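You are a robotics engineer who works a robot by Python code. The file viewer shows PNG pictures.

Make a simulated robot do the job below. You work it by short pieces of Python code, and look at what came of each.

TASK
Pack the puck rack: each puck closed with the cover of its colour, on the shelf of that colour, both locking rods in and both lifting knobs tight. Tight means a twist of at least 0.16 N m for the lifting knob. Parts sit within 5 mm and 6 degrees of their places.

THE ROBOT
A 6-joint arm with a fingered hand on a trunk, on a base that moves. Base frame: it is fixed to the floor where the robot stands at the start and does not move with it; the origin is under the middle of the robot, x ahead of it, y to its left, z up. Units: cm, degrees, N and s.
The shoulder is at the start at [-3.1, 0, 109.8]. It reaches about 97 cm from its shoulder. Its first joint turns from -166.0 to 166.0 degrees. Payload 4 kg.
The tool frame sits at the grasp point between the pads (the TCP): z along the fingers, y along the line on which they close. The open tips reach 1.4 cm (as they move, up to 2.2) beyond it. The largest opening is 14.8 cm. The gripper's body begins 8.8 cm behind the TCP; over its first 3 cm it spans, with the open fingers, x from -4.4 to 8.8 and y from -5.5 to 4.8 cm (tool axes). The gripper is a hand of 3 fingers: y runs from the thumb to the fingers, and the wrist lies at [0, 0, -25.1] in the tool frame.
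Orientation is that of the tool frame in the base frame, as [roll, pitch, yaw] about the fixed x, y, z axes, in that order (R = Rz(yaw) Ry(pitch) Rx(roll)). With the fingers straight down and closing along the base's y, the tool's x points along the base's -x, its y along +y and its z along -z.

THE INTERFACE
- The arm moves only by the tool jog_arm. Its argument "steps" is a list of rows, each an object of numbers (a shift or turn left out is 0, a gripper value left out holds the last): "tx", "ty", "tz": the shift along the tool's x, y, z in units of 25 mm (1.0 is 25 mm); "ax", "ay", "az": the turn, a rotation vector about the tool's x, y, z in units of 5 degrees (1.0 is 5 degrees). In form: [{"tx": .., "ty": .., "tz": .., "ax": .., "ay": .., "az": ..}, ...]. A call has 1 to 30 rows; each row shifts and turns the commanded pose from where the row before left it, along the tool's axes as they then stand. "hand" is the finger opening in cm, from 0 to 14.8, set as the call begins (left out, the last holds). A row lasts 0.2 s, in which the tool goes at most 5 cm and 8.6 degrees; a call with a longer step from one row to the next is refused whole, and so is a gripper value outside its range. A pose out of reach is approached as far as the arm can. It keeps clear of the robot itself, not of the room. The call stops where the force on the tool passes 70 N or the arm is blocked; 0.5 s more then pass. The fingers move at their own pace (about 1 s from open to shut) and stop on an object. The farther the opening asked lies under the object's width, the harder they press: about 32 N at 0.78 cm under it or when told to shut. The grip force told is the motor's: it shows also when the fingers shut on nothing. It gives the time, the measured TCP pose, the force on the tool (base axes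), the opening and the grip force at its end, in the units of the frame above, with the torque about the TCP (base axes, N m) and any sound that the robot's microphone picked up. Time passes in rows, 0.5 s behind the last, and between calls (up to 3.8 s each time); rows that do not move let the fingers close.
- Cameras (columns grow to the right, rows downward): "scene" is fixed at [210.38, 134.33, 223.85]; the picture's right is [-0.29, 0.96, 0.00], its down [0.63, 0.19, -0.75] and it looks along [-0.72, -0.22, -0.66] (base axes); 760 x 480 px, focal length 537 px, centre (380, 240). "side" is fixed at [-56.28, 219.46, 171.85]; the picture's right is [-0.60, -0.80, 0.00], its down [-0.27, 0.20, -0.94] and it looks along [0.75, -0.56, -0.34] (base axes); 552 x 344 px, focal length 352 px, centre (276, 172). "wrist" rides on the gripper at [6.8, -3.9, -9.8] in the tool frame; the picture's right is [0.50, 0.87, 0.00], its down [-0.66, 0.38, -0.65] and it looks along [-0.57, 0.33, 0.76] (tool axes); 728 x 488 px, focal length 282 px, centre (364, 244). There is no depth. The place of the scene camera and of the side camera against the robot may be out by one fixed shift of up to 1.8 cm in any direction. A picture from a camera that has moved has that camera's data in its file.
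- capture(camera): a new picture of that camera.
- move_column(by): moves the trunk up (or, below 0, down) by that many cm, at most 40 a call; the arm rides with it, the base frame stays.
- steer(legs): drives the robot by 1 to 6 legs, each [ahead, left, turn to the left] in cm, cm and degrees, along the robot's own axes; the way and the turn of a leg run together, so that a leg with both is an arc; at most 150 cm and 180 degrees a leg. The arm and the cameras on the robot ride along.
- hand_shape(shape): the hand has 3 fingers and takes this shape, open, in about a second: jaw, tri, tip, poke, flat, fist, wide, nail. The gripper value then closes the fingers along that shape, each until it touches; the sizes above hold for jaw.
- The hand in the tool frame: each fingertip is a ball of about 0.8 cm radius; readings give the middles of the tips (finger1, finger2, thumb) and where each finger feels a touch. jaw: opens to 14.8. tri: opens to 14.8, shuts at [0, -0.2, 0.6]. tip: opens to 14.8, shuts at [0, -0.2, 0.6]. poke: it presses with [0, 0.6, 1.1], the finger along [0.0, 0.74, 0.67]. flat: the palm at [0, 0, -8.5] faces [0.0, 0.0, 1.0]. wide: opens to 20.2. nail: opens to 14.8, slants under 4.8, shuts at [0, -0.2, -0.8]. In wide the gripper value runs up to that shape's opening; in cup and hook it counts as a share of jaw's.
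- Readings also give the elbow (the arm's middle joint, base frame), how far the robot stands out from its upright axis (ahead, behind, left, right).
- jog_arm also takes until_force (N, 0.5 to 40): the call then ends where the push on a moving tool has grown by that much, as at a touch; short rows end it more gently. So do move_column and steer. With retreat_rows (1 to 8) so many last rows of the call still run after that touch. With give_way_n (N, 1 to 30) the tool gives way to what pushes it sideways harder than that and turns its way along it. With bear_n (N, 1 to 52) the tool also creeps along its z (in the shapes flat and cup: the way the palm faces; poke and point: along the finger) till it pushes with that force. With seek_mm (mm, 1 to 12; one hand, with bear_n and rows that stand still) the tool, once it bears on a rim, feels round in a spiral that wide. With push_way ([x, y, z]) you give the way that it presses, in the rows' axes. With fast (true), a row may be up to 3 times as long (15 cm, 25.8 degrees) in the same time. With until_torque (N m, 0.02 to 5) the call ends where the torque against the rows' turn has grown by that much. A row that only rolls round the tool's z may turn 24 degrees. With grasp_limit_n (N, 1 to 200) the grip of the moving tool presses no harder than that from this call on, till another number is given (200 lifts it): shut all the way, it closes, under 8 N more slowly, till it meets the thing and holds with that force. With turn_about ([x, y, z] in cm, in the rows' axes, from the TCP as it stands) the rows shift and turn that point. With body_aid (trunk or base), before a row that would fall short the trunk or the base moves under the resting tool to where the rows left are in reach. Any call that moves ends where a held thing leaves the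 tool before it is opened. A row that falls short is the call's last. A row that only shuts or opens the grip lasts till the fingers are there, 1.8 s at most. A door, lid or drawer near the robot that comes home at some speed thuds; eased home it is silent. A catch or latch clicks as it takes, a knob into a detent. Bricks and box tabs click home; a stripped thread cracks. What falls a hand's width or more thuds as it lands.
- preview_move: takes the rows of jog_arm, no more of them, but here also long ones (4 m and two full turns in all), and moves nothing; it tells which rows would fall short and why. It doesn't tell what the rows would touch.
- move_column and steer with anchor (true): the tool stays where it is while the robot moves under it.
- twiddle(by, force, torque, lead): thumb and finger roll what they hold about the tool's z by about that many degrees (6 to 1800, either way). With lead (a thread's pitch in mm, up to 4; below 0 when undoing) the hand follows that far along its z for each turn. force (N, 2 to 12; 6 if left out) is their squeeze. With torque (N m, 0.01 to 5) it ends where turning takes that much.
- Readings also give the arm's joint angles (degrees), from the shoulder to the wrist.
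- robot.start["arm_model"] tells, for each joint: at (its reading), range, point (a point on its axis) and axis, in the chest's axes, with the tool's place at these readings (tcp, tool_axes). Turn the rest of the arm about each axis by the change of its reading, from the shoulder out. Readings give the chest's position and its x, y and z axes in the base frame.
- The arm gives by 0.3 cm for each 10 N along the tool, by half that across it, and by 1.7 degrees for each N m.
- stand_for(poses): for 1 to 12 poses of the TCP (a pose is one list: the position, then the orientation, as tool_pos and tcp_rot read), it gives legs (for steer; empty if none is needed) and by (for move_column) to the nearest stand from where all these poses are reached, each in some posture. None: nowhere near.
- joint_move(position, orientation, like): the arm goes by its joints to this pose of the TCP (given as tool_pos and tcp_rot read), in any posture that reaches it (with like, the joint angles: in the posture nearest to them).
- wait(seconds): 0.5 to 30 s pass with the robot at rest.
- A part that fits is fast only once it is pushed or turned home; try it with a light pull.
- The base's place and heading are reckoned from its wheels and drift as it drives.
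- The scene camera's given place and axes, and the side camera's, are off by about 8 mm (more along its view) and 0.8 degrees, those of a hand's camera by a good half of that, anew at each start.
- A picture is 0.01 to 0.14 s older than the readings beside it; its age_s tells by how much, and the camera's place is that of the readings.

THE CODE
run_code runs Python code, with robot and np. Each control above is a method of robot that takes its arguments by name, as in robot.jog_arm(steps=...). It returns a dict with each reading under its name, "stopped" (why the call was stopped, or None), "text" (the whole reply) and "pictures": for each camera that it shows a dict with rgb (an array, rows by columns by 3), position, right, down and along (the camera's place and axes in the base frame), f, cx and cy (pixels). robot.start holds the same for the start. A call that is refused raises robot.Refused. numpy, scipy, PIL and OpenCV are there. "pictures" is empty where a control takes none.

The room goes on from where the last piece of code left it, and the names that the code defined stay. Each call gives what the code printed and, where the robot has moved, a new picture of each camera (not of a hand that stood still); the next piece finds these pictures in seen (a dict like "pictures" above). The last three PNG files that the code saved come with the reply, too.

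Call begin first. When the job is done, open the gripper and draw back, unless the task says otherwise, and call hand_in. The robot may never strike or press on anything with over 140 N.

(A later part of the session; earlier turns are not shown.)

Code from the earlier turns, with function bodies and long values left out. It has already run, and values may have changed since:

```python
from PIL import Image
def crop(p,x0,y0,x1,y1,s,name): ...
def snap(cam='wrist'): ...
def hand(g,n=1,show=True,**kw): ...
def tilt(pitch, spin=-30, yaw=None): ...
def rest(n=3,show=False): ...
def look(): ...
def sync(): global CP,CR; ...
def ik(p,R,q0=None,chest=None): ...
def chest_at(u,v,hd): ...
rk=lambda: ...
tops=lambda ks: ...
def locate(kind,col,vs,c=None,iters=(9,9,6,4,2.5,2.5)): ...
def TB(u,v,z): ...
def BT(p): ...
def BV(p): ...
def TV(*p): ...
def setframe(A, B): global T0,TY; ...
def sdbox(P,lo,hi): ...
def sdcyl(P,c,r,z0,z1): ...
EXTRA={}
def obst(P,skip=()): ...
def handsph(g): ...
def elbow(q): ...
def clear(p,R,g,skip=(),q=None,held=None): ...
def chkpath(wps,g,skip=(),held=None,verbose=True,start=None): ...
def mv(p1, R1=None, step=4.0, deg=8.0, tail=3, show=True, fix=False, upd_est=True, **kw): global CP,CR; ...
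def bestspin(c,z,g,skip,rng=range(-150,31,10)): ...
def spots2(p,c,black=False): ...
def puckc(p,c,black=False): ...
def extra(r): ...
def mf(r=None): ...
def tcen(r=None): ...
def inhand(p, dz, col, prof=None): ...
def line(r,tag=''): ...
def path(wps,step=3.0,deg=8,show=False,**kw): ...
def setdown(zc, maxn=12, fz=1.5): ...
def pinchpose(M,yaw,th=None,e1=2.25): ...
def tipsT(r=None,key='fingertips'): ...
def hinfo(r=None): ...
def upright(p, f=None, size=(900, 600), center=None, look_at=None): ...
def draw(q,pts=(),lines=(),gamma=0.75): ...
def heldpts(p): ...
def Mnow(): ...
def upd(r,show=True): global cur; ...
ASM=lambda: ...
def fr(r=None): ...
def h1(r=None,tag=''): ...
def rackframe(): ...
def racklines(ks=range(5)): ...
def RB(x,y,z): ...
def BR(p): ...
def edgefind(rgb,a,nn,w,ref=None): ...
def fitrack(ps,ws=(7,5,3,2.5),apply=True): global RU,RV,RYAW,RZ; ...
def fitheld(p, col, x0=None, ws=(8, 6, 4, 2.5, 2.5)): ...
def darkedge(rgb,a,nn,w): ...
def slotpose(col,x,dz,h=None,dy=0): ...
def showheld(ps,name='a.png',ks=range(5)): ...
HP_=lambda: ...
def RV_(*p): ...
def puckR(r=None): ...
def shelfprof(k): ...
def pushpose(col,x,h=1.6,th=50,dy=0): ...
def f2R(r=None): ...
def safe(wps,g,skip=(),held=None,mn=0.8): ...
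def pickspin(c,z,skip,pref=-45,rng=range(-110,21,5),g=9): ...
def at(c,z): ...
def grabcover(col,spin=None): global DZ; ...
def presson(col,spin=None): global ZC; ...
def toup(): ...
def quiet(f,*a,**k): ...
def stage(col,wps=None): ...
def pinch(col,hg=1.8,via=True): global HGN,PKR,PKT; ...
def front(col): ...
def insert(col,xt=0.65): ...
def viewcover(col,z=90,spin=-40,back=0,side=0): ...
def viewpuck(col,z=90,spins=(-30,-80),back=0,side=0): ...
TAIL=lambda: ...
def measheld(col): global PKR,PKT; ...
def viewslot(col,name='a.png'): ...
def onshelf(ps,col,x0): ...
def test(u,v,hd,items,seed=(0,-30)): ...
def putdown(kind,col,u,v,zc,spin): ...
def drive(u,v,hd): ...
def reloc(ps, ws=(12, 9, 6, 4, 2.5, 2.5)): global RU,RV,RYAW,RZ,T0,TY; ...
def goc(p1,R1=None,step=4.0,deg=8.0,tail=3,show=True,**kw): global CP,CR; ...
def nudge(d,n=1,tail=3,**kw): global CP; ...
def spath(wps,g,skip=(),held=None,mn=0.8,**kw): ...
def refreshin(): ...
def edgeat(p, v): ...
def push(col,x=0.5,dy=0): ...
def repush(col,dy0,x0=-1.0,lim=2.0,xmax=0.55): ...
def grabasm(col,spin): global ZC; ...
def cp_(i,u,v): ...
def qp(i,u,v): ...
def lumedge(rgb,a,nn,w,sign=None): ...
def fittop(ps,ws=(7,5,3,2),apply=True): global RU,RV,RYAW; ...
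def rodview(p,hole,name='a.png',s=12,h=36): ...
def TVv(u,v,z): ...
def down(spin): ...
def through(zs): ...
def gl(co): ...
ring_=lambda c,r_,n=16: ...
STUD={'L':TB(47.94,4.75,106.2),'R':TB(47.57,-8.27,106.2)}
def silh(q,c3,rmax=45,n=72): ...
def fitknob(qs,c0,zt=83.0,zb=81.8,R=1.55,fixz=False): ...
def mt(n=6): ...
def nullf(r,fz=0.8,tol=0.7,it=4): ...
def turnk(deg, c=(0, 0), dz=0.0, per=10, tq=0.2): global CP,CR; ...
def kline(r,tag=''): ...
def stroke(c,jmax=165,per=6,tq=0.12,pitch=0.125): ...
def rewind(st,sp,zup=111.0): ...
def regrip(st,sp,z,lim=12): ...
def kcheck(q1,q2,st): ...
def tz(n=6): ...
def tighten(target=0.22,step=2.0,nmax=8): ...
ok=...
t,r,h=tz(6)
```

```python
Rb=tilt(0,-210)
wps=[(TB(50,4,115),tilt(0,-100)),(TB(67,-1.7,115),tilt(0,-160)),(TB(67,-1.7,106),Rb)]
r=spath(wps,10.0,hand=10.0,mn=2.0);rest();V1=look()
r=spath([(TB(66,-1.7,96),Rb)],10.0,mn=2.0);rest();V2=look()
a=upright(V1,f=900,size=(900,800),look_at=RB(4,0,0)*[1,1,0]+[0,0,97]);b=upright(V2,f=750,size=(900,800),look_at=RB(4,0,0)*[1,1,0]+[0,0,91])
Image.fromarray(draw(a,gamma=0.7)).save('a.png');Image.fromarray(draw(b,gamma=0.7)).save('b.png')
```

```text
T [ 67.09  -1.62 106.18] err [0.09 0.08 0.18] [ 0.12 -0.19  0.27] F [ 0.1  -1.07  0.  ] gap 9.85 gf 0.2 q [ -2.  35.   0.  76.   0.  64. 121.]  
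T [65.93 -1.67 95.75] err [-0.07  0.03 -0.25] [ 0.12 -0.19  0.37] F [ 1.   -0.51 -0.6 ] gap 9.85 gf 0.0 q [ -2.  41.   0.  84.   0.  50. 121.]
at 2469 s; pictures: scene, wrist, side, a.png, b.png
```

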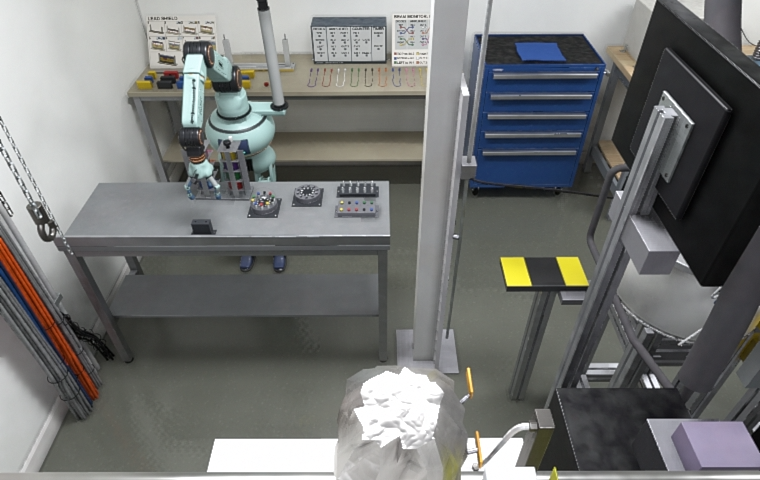

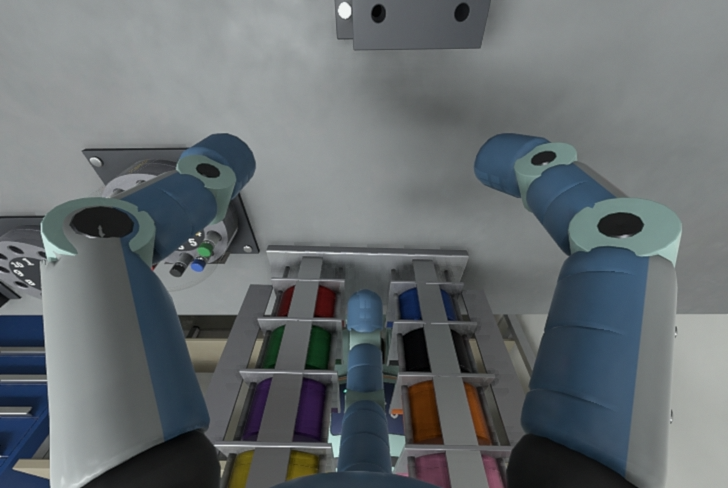

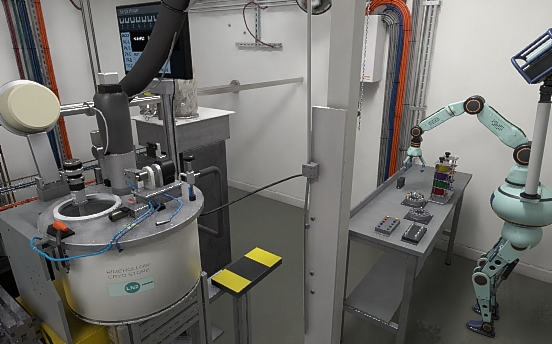

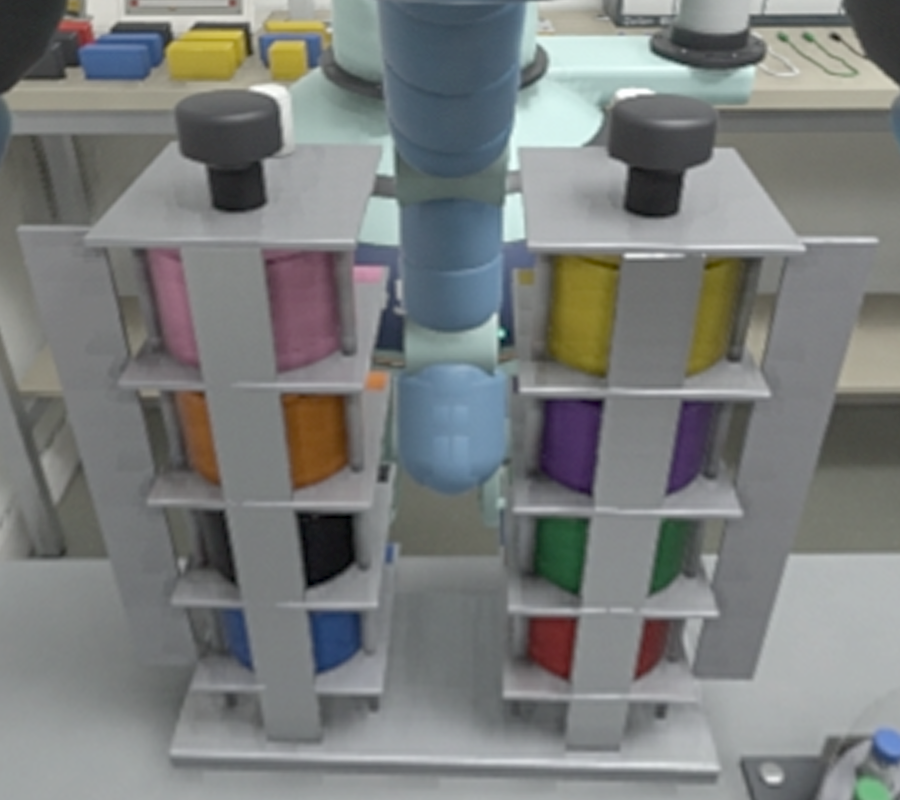

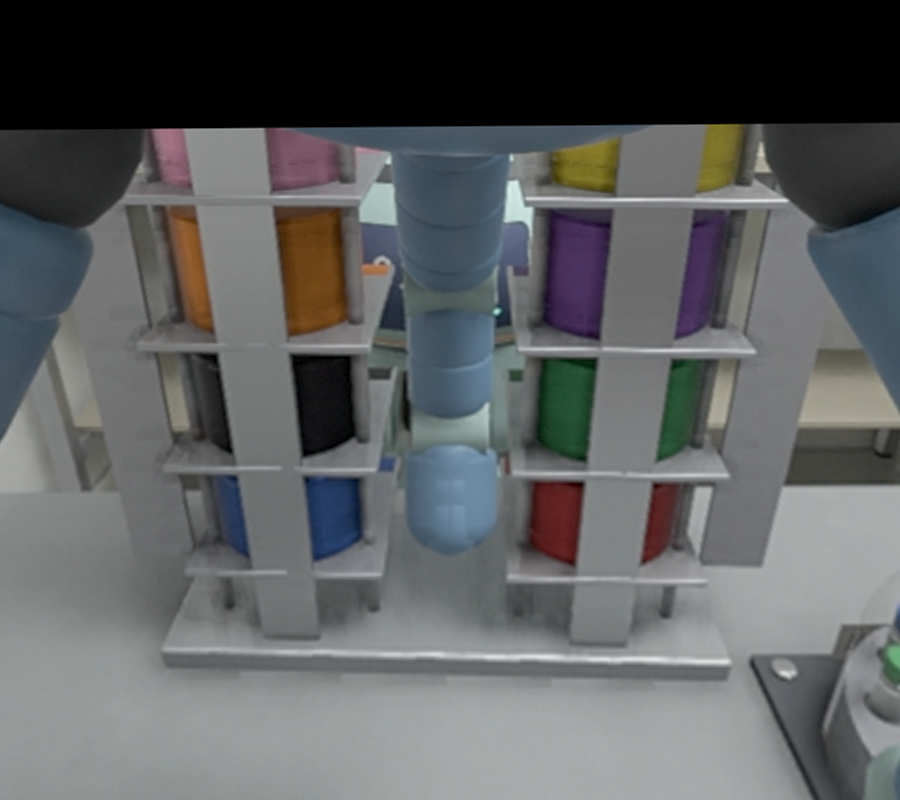

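```python
def pucklines():
    L=[]
    for s_ in (-1,1):
        for k in range(4):
            c=RB(4.3,6.5*s_,0);c[2]=85.03+5.01*k
            L.append(ring_(c,3.35,48)+[c+[3.35,0,0]])
    return L
Image.fromarray(draw(b,lines=pucklines(),gamma=0.7)).save('a.png')
Rl=tilt(0,-120)
wps=[(TB(67,-1.7,114),Rb),(TB(58,20,114),tilt(0,-150)),(TB(42,25,110),Rl),(TB(42,25,100),Rl)]
o=chkpath(wps,10.0)
```

```text
wp [ 67.   -1.7 114. ] clear (8.38, 'shelf', 24) ikerr 0.0 dq 3 q [ -2.  32.   0.  69.  -0.  75. 121.]
  wp [ 58.  20. 114.] clear (8.66, 'knobL', 15) ikerr 0.0 dq 3 q [-26.  25.   0.  81.  -2.  70.  86.]
  wp [ 42.  25. 110.] clear (7.31, 'rack', 15) ikerr 0.0 dq 4 q [-41.  12.   0. 109.  -4.  56.  72.]
  wp [ 42.  25. 100.] clear (8.18, 'rack', 24) ikerr 0.0 dq 3 q [-40.  21.   0. 115.  -4.  41.  73.]
at 2469 s; pictures: a.png
```

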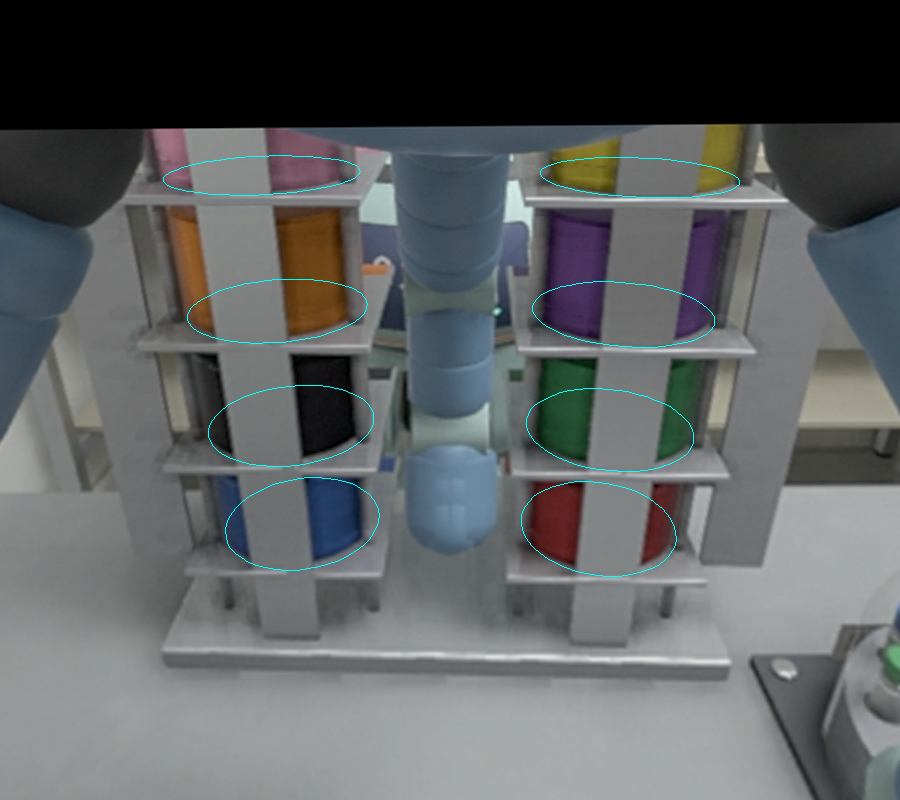

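```python
r=spath(wps[:3],10.0,mn=2.0)
r=spath([(TB(43,24,101),tilt(0,-105))],10.0,mn=2.0);rest();V3=look()
a=upright(V3,f=900,size=(900,900),look_at=RB(3,6.5,0)*[1,1,0]+[0,0,94])
Image.fromarray(draw(a,gamma=0.7)).save('a.png')
Image.fromarray(draw(a,lines=pucklines()[4:],gamma=0.7)).save('b.png')
```

```text
T [ 42.02  24.98 109.96] err [ 0.02 -0.02 -0.04] [ 0.05  0.09 -0.23] F [-0.09 -0.29  0.1 ] gap 9.85 gf 0.1 q [-41.  12.   0. 109.  -4.  56.  72.]  
T [ 42.91  24.04 100.91] err [-0.09  0.04 -0.09] [-0.22 -0.04 -0.23] F [-0.08  0.44  0.7 ] gap 9.85 gf 0.1 q [-39.  20.   0. 114.  -4.  42.  57.]
at 2477 s; pictures: scene, wrist, side, a.png, b.png
```

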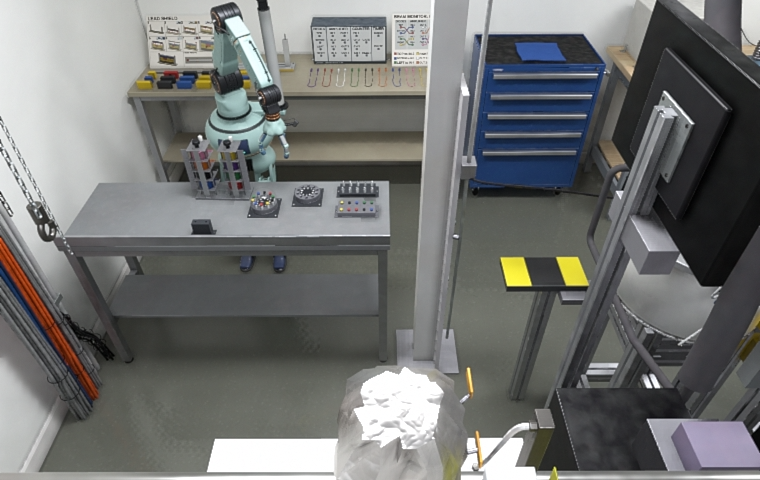

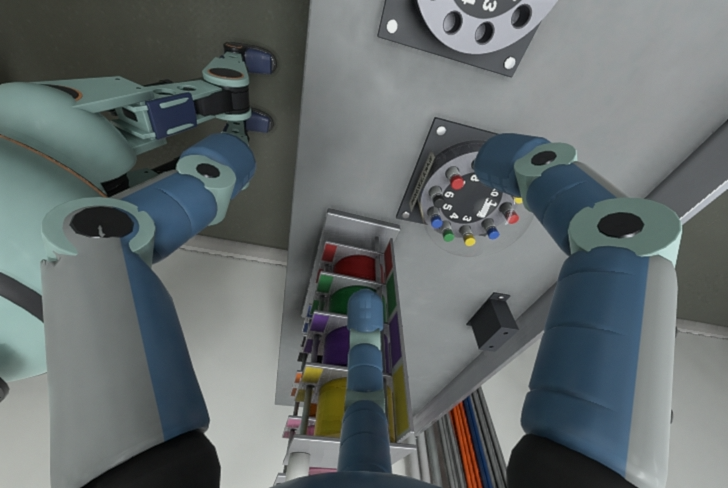

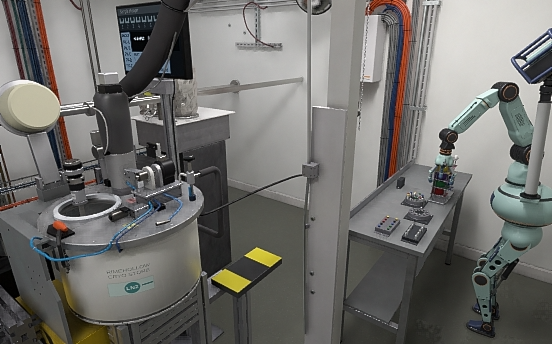

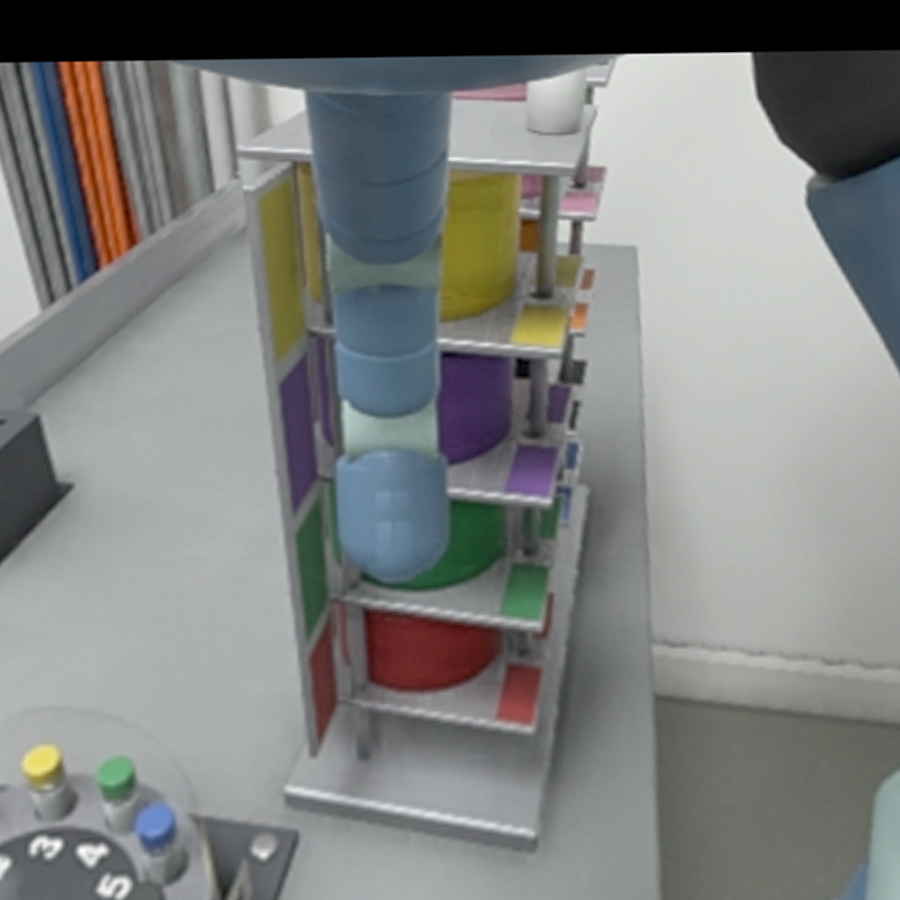

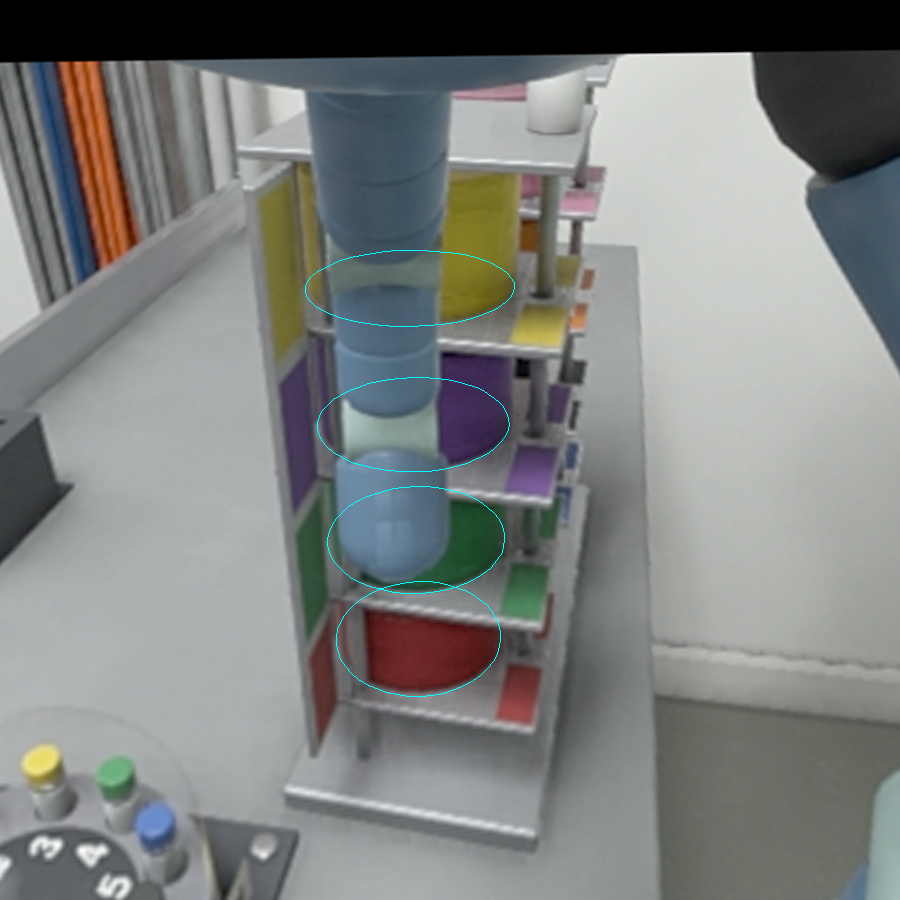

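```python
wps=[(TB(43,24,117),tilt(0,-90)),(TB(50,0,118),tilt(0,-30)),(TB(46,-28,116),tilt(0,42)),(TB(44,-28,101),tilt(0,42))]
o=chkpath(wps,10.0)
r=spath(wps,10.0,mn=2.0);rest();V4=look()
a=upright(V4,f=900,size=(900,900),look_at=RB(3,-6.5,0)*[1,1,0]+[0,0,94])
Image.fromarray(draw(a,lines=pucklines()[:4],gamma=0.7)).save('a.png')
```

```text
wp [ 43.  24. 117.] clear (6.09, 'rack', 22) ikerr 0.0 dq 3 q [-39.   8.   0. 102.  -3.  67.  40.]
  wp [ 50.   0. 118.] clear (8.35, 'knobL', 0) ikerr 0.0 dq 7 q [ -5.   4.   0. 104.  -0.  67. -56.]
  wp [ 46. -28. 116.] clear (7.95, 'knobR', 0) ikerr 0.0 dq 8 q [  34.   10.    0.  100.    3.   66. -168.]
  wp [ 44. -28. 101.] clear (5.55, 'rack', 24) ikerr 0.0 dq 3 q [  35.   20.    0.  115.    4.   42. -170.]
T [ 44.11 -27.85 101.02] err [0.11 0.15 0.02] [ 0.06 -0.22  0.17] F [0.03 0.1  0.3 ] gap 9.85 gf 0.1 q [  34.   20.    0.  114.    4.   42. -170.]
at 2486 s; pictures: scene, wrist, side, a.png
```

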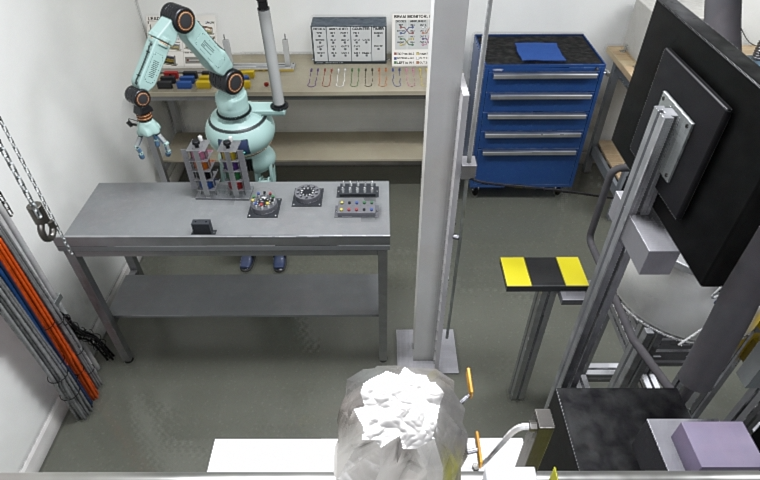

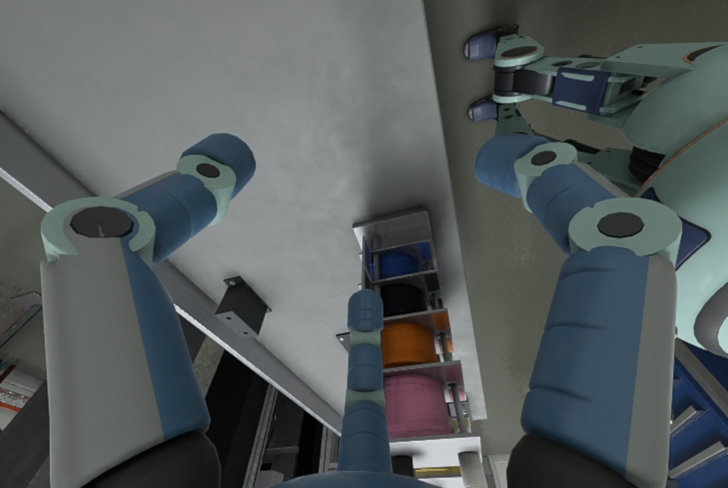

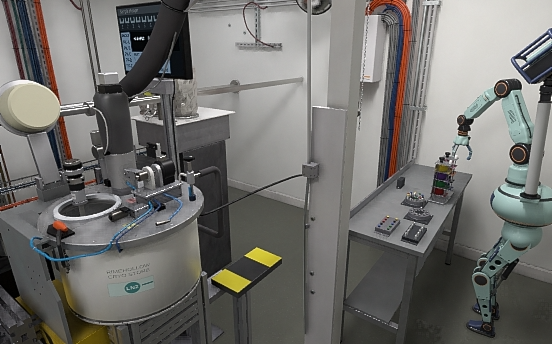

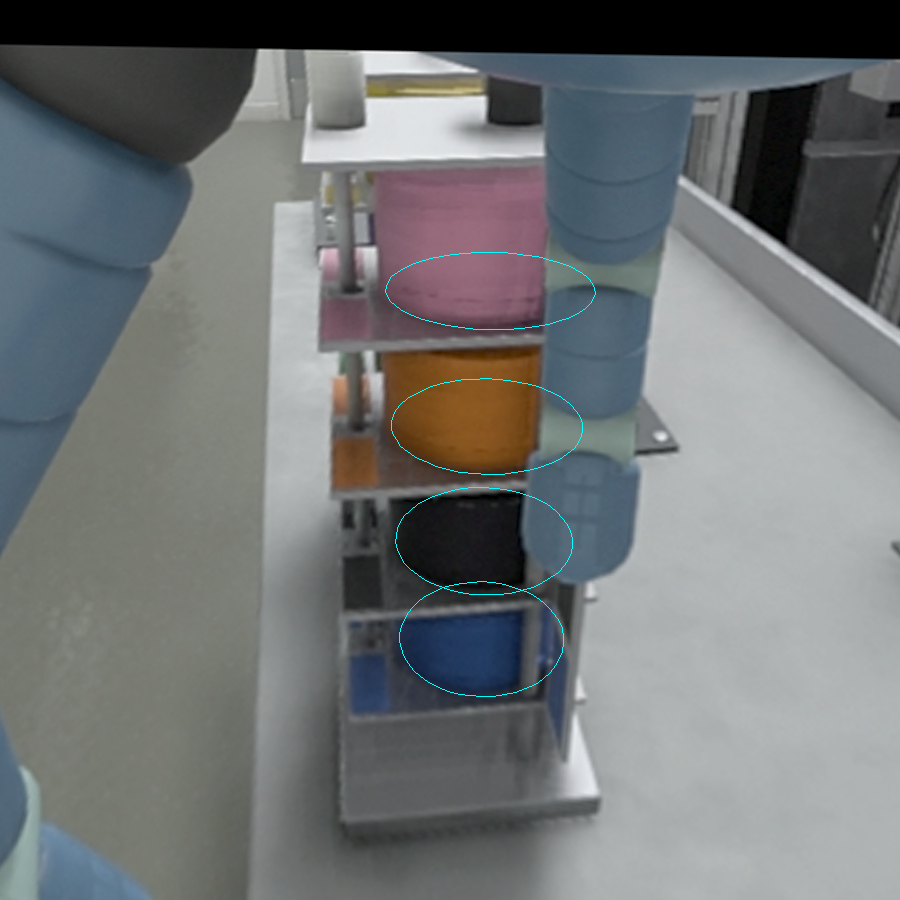

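```python
r=spath([(TB(44,-30,112),tilt(0,30)),(TB(42,-32,124),tilt(0,0))],10.0,mn=2.0)
r=hand(14.0,n=5,grasp_limit_n=200)
r=robot.wait(seconds=1.0);print(r['text'])
s=snap('scene');crop(s,160,120,400,250,5,'a.png')
```

```text
T [ 42.11 -31.85 124.28] err [0.11 0.15 0.28] [-0.3   0.1  -0.03] F [0.61 0.65 0.8 ] gap 9.85 gf 0.0 q [  42.    7.    0.   91.    3.   79. -133.]  
gap 14.01 gf 0.1 tips [[6.81, 3.88, 0.63], [-6.89, 3.91, 0.57], [-0.01, -7.8, 0.61]] F [0.3, -0.4, 0.3] {} None
t: 2491.7
tool_pos: [50.04, -18.22, 124.27]
tcp_rot: [-179.7, -0.1, -163.3]
wrist_force: [-0.5, -0.9, 0.8]
mean force: [0.05, -0.26, -0.14]
torque: [0.04, -0.02, 0.01]
finger_gap: 14.01
grip_force: 0.1
shape: jaw
fingertips: [[6.81, 3.88, 0.63], [-6.89, 3.91, 0.57], [-0.01, -7.8, 0.61]]
joint angles: [41.7, 6.9, 0.0, 91.0, 2.9, 78.5, -132.7]
elbow: [18.7, -3.21, 152.49]
trunk travel left (down, up): [-31.1, 0.6]
robot x, y, heading: [9.39, -0.13, 15.9]
stands out: [42.0, 26.0, 35.2, 37.6]
chest position: [5.72, -1.24, 116.57]
chest axes: [[0.9572, 0.2782, -0.0793], [-0.2791, 0.9603, 0.0], [0.0761, 0.0221, 0.9969]]
at 2492 s; pictures: scene, wrist, side, a.png
```

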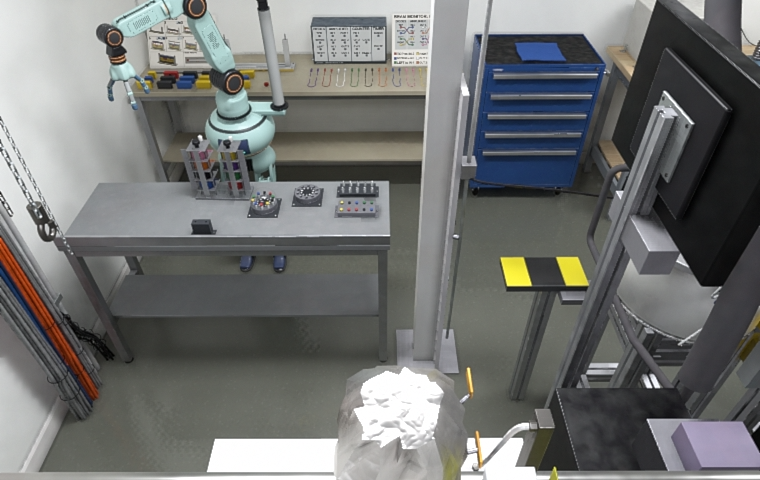

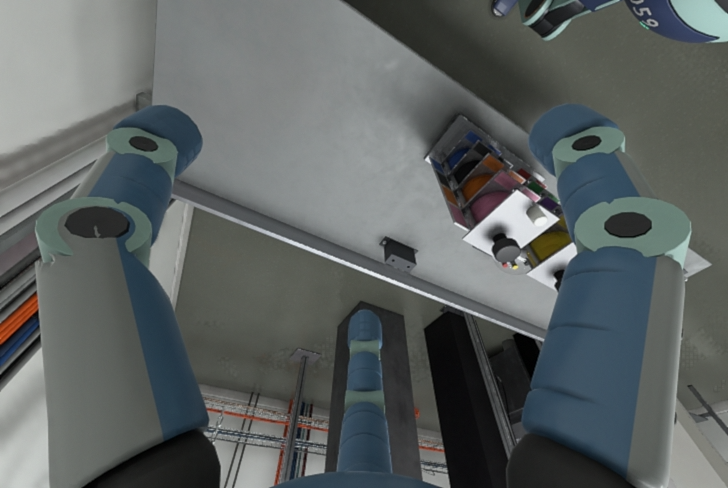

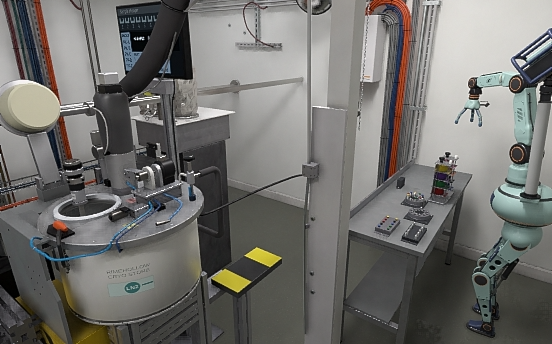

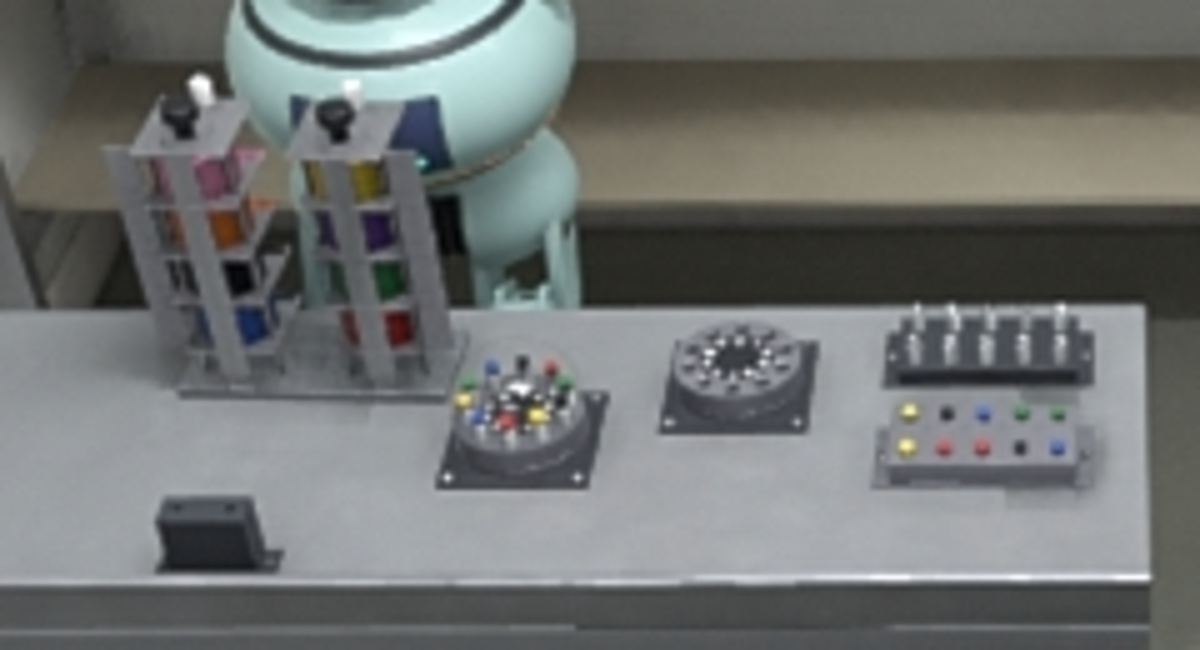

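Request:
hand_in()

```text
Handed in.
```

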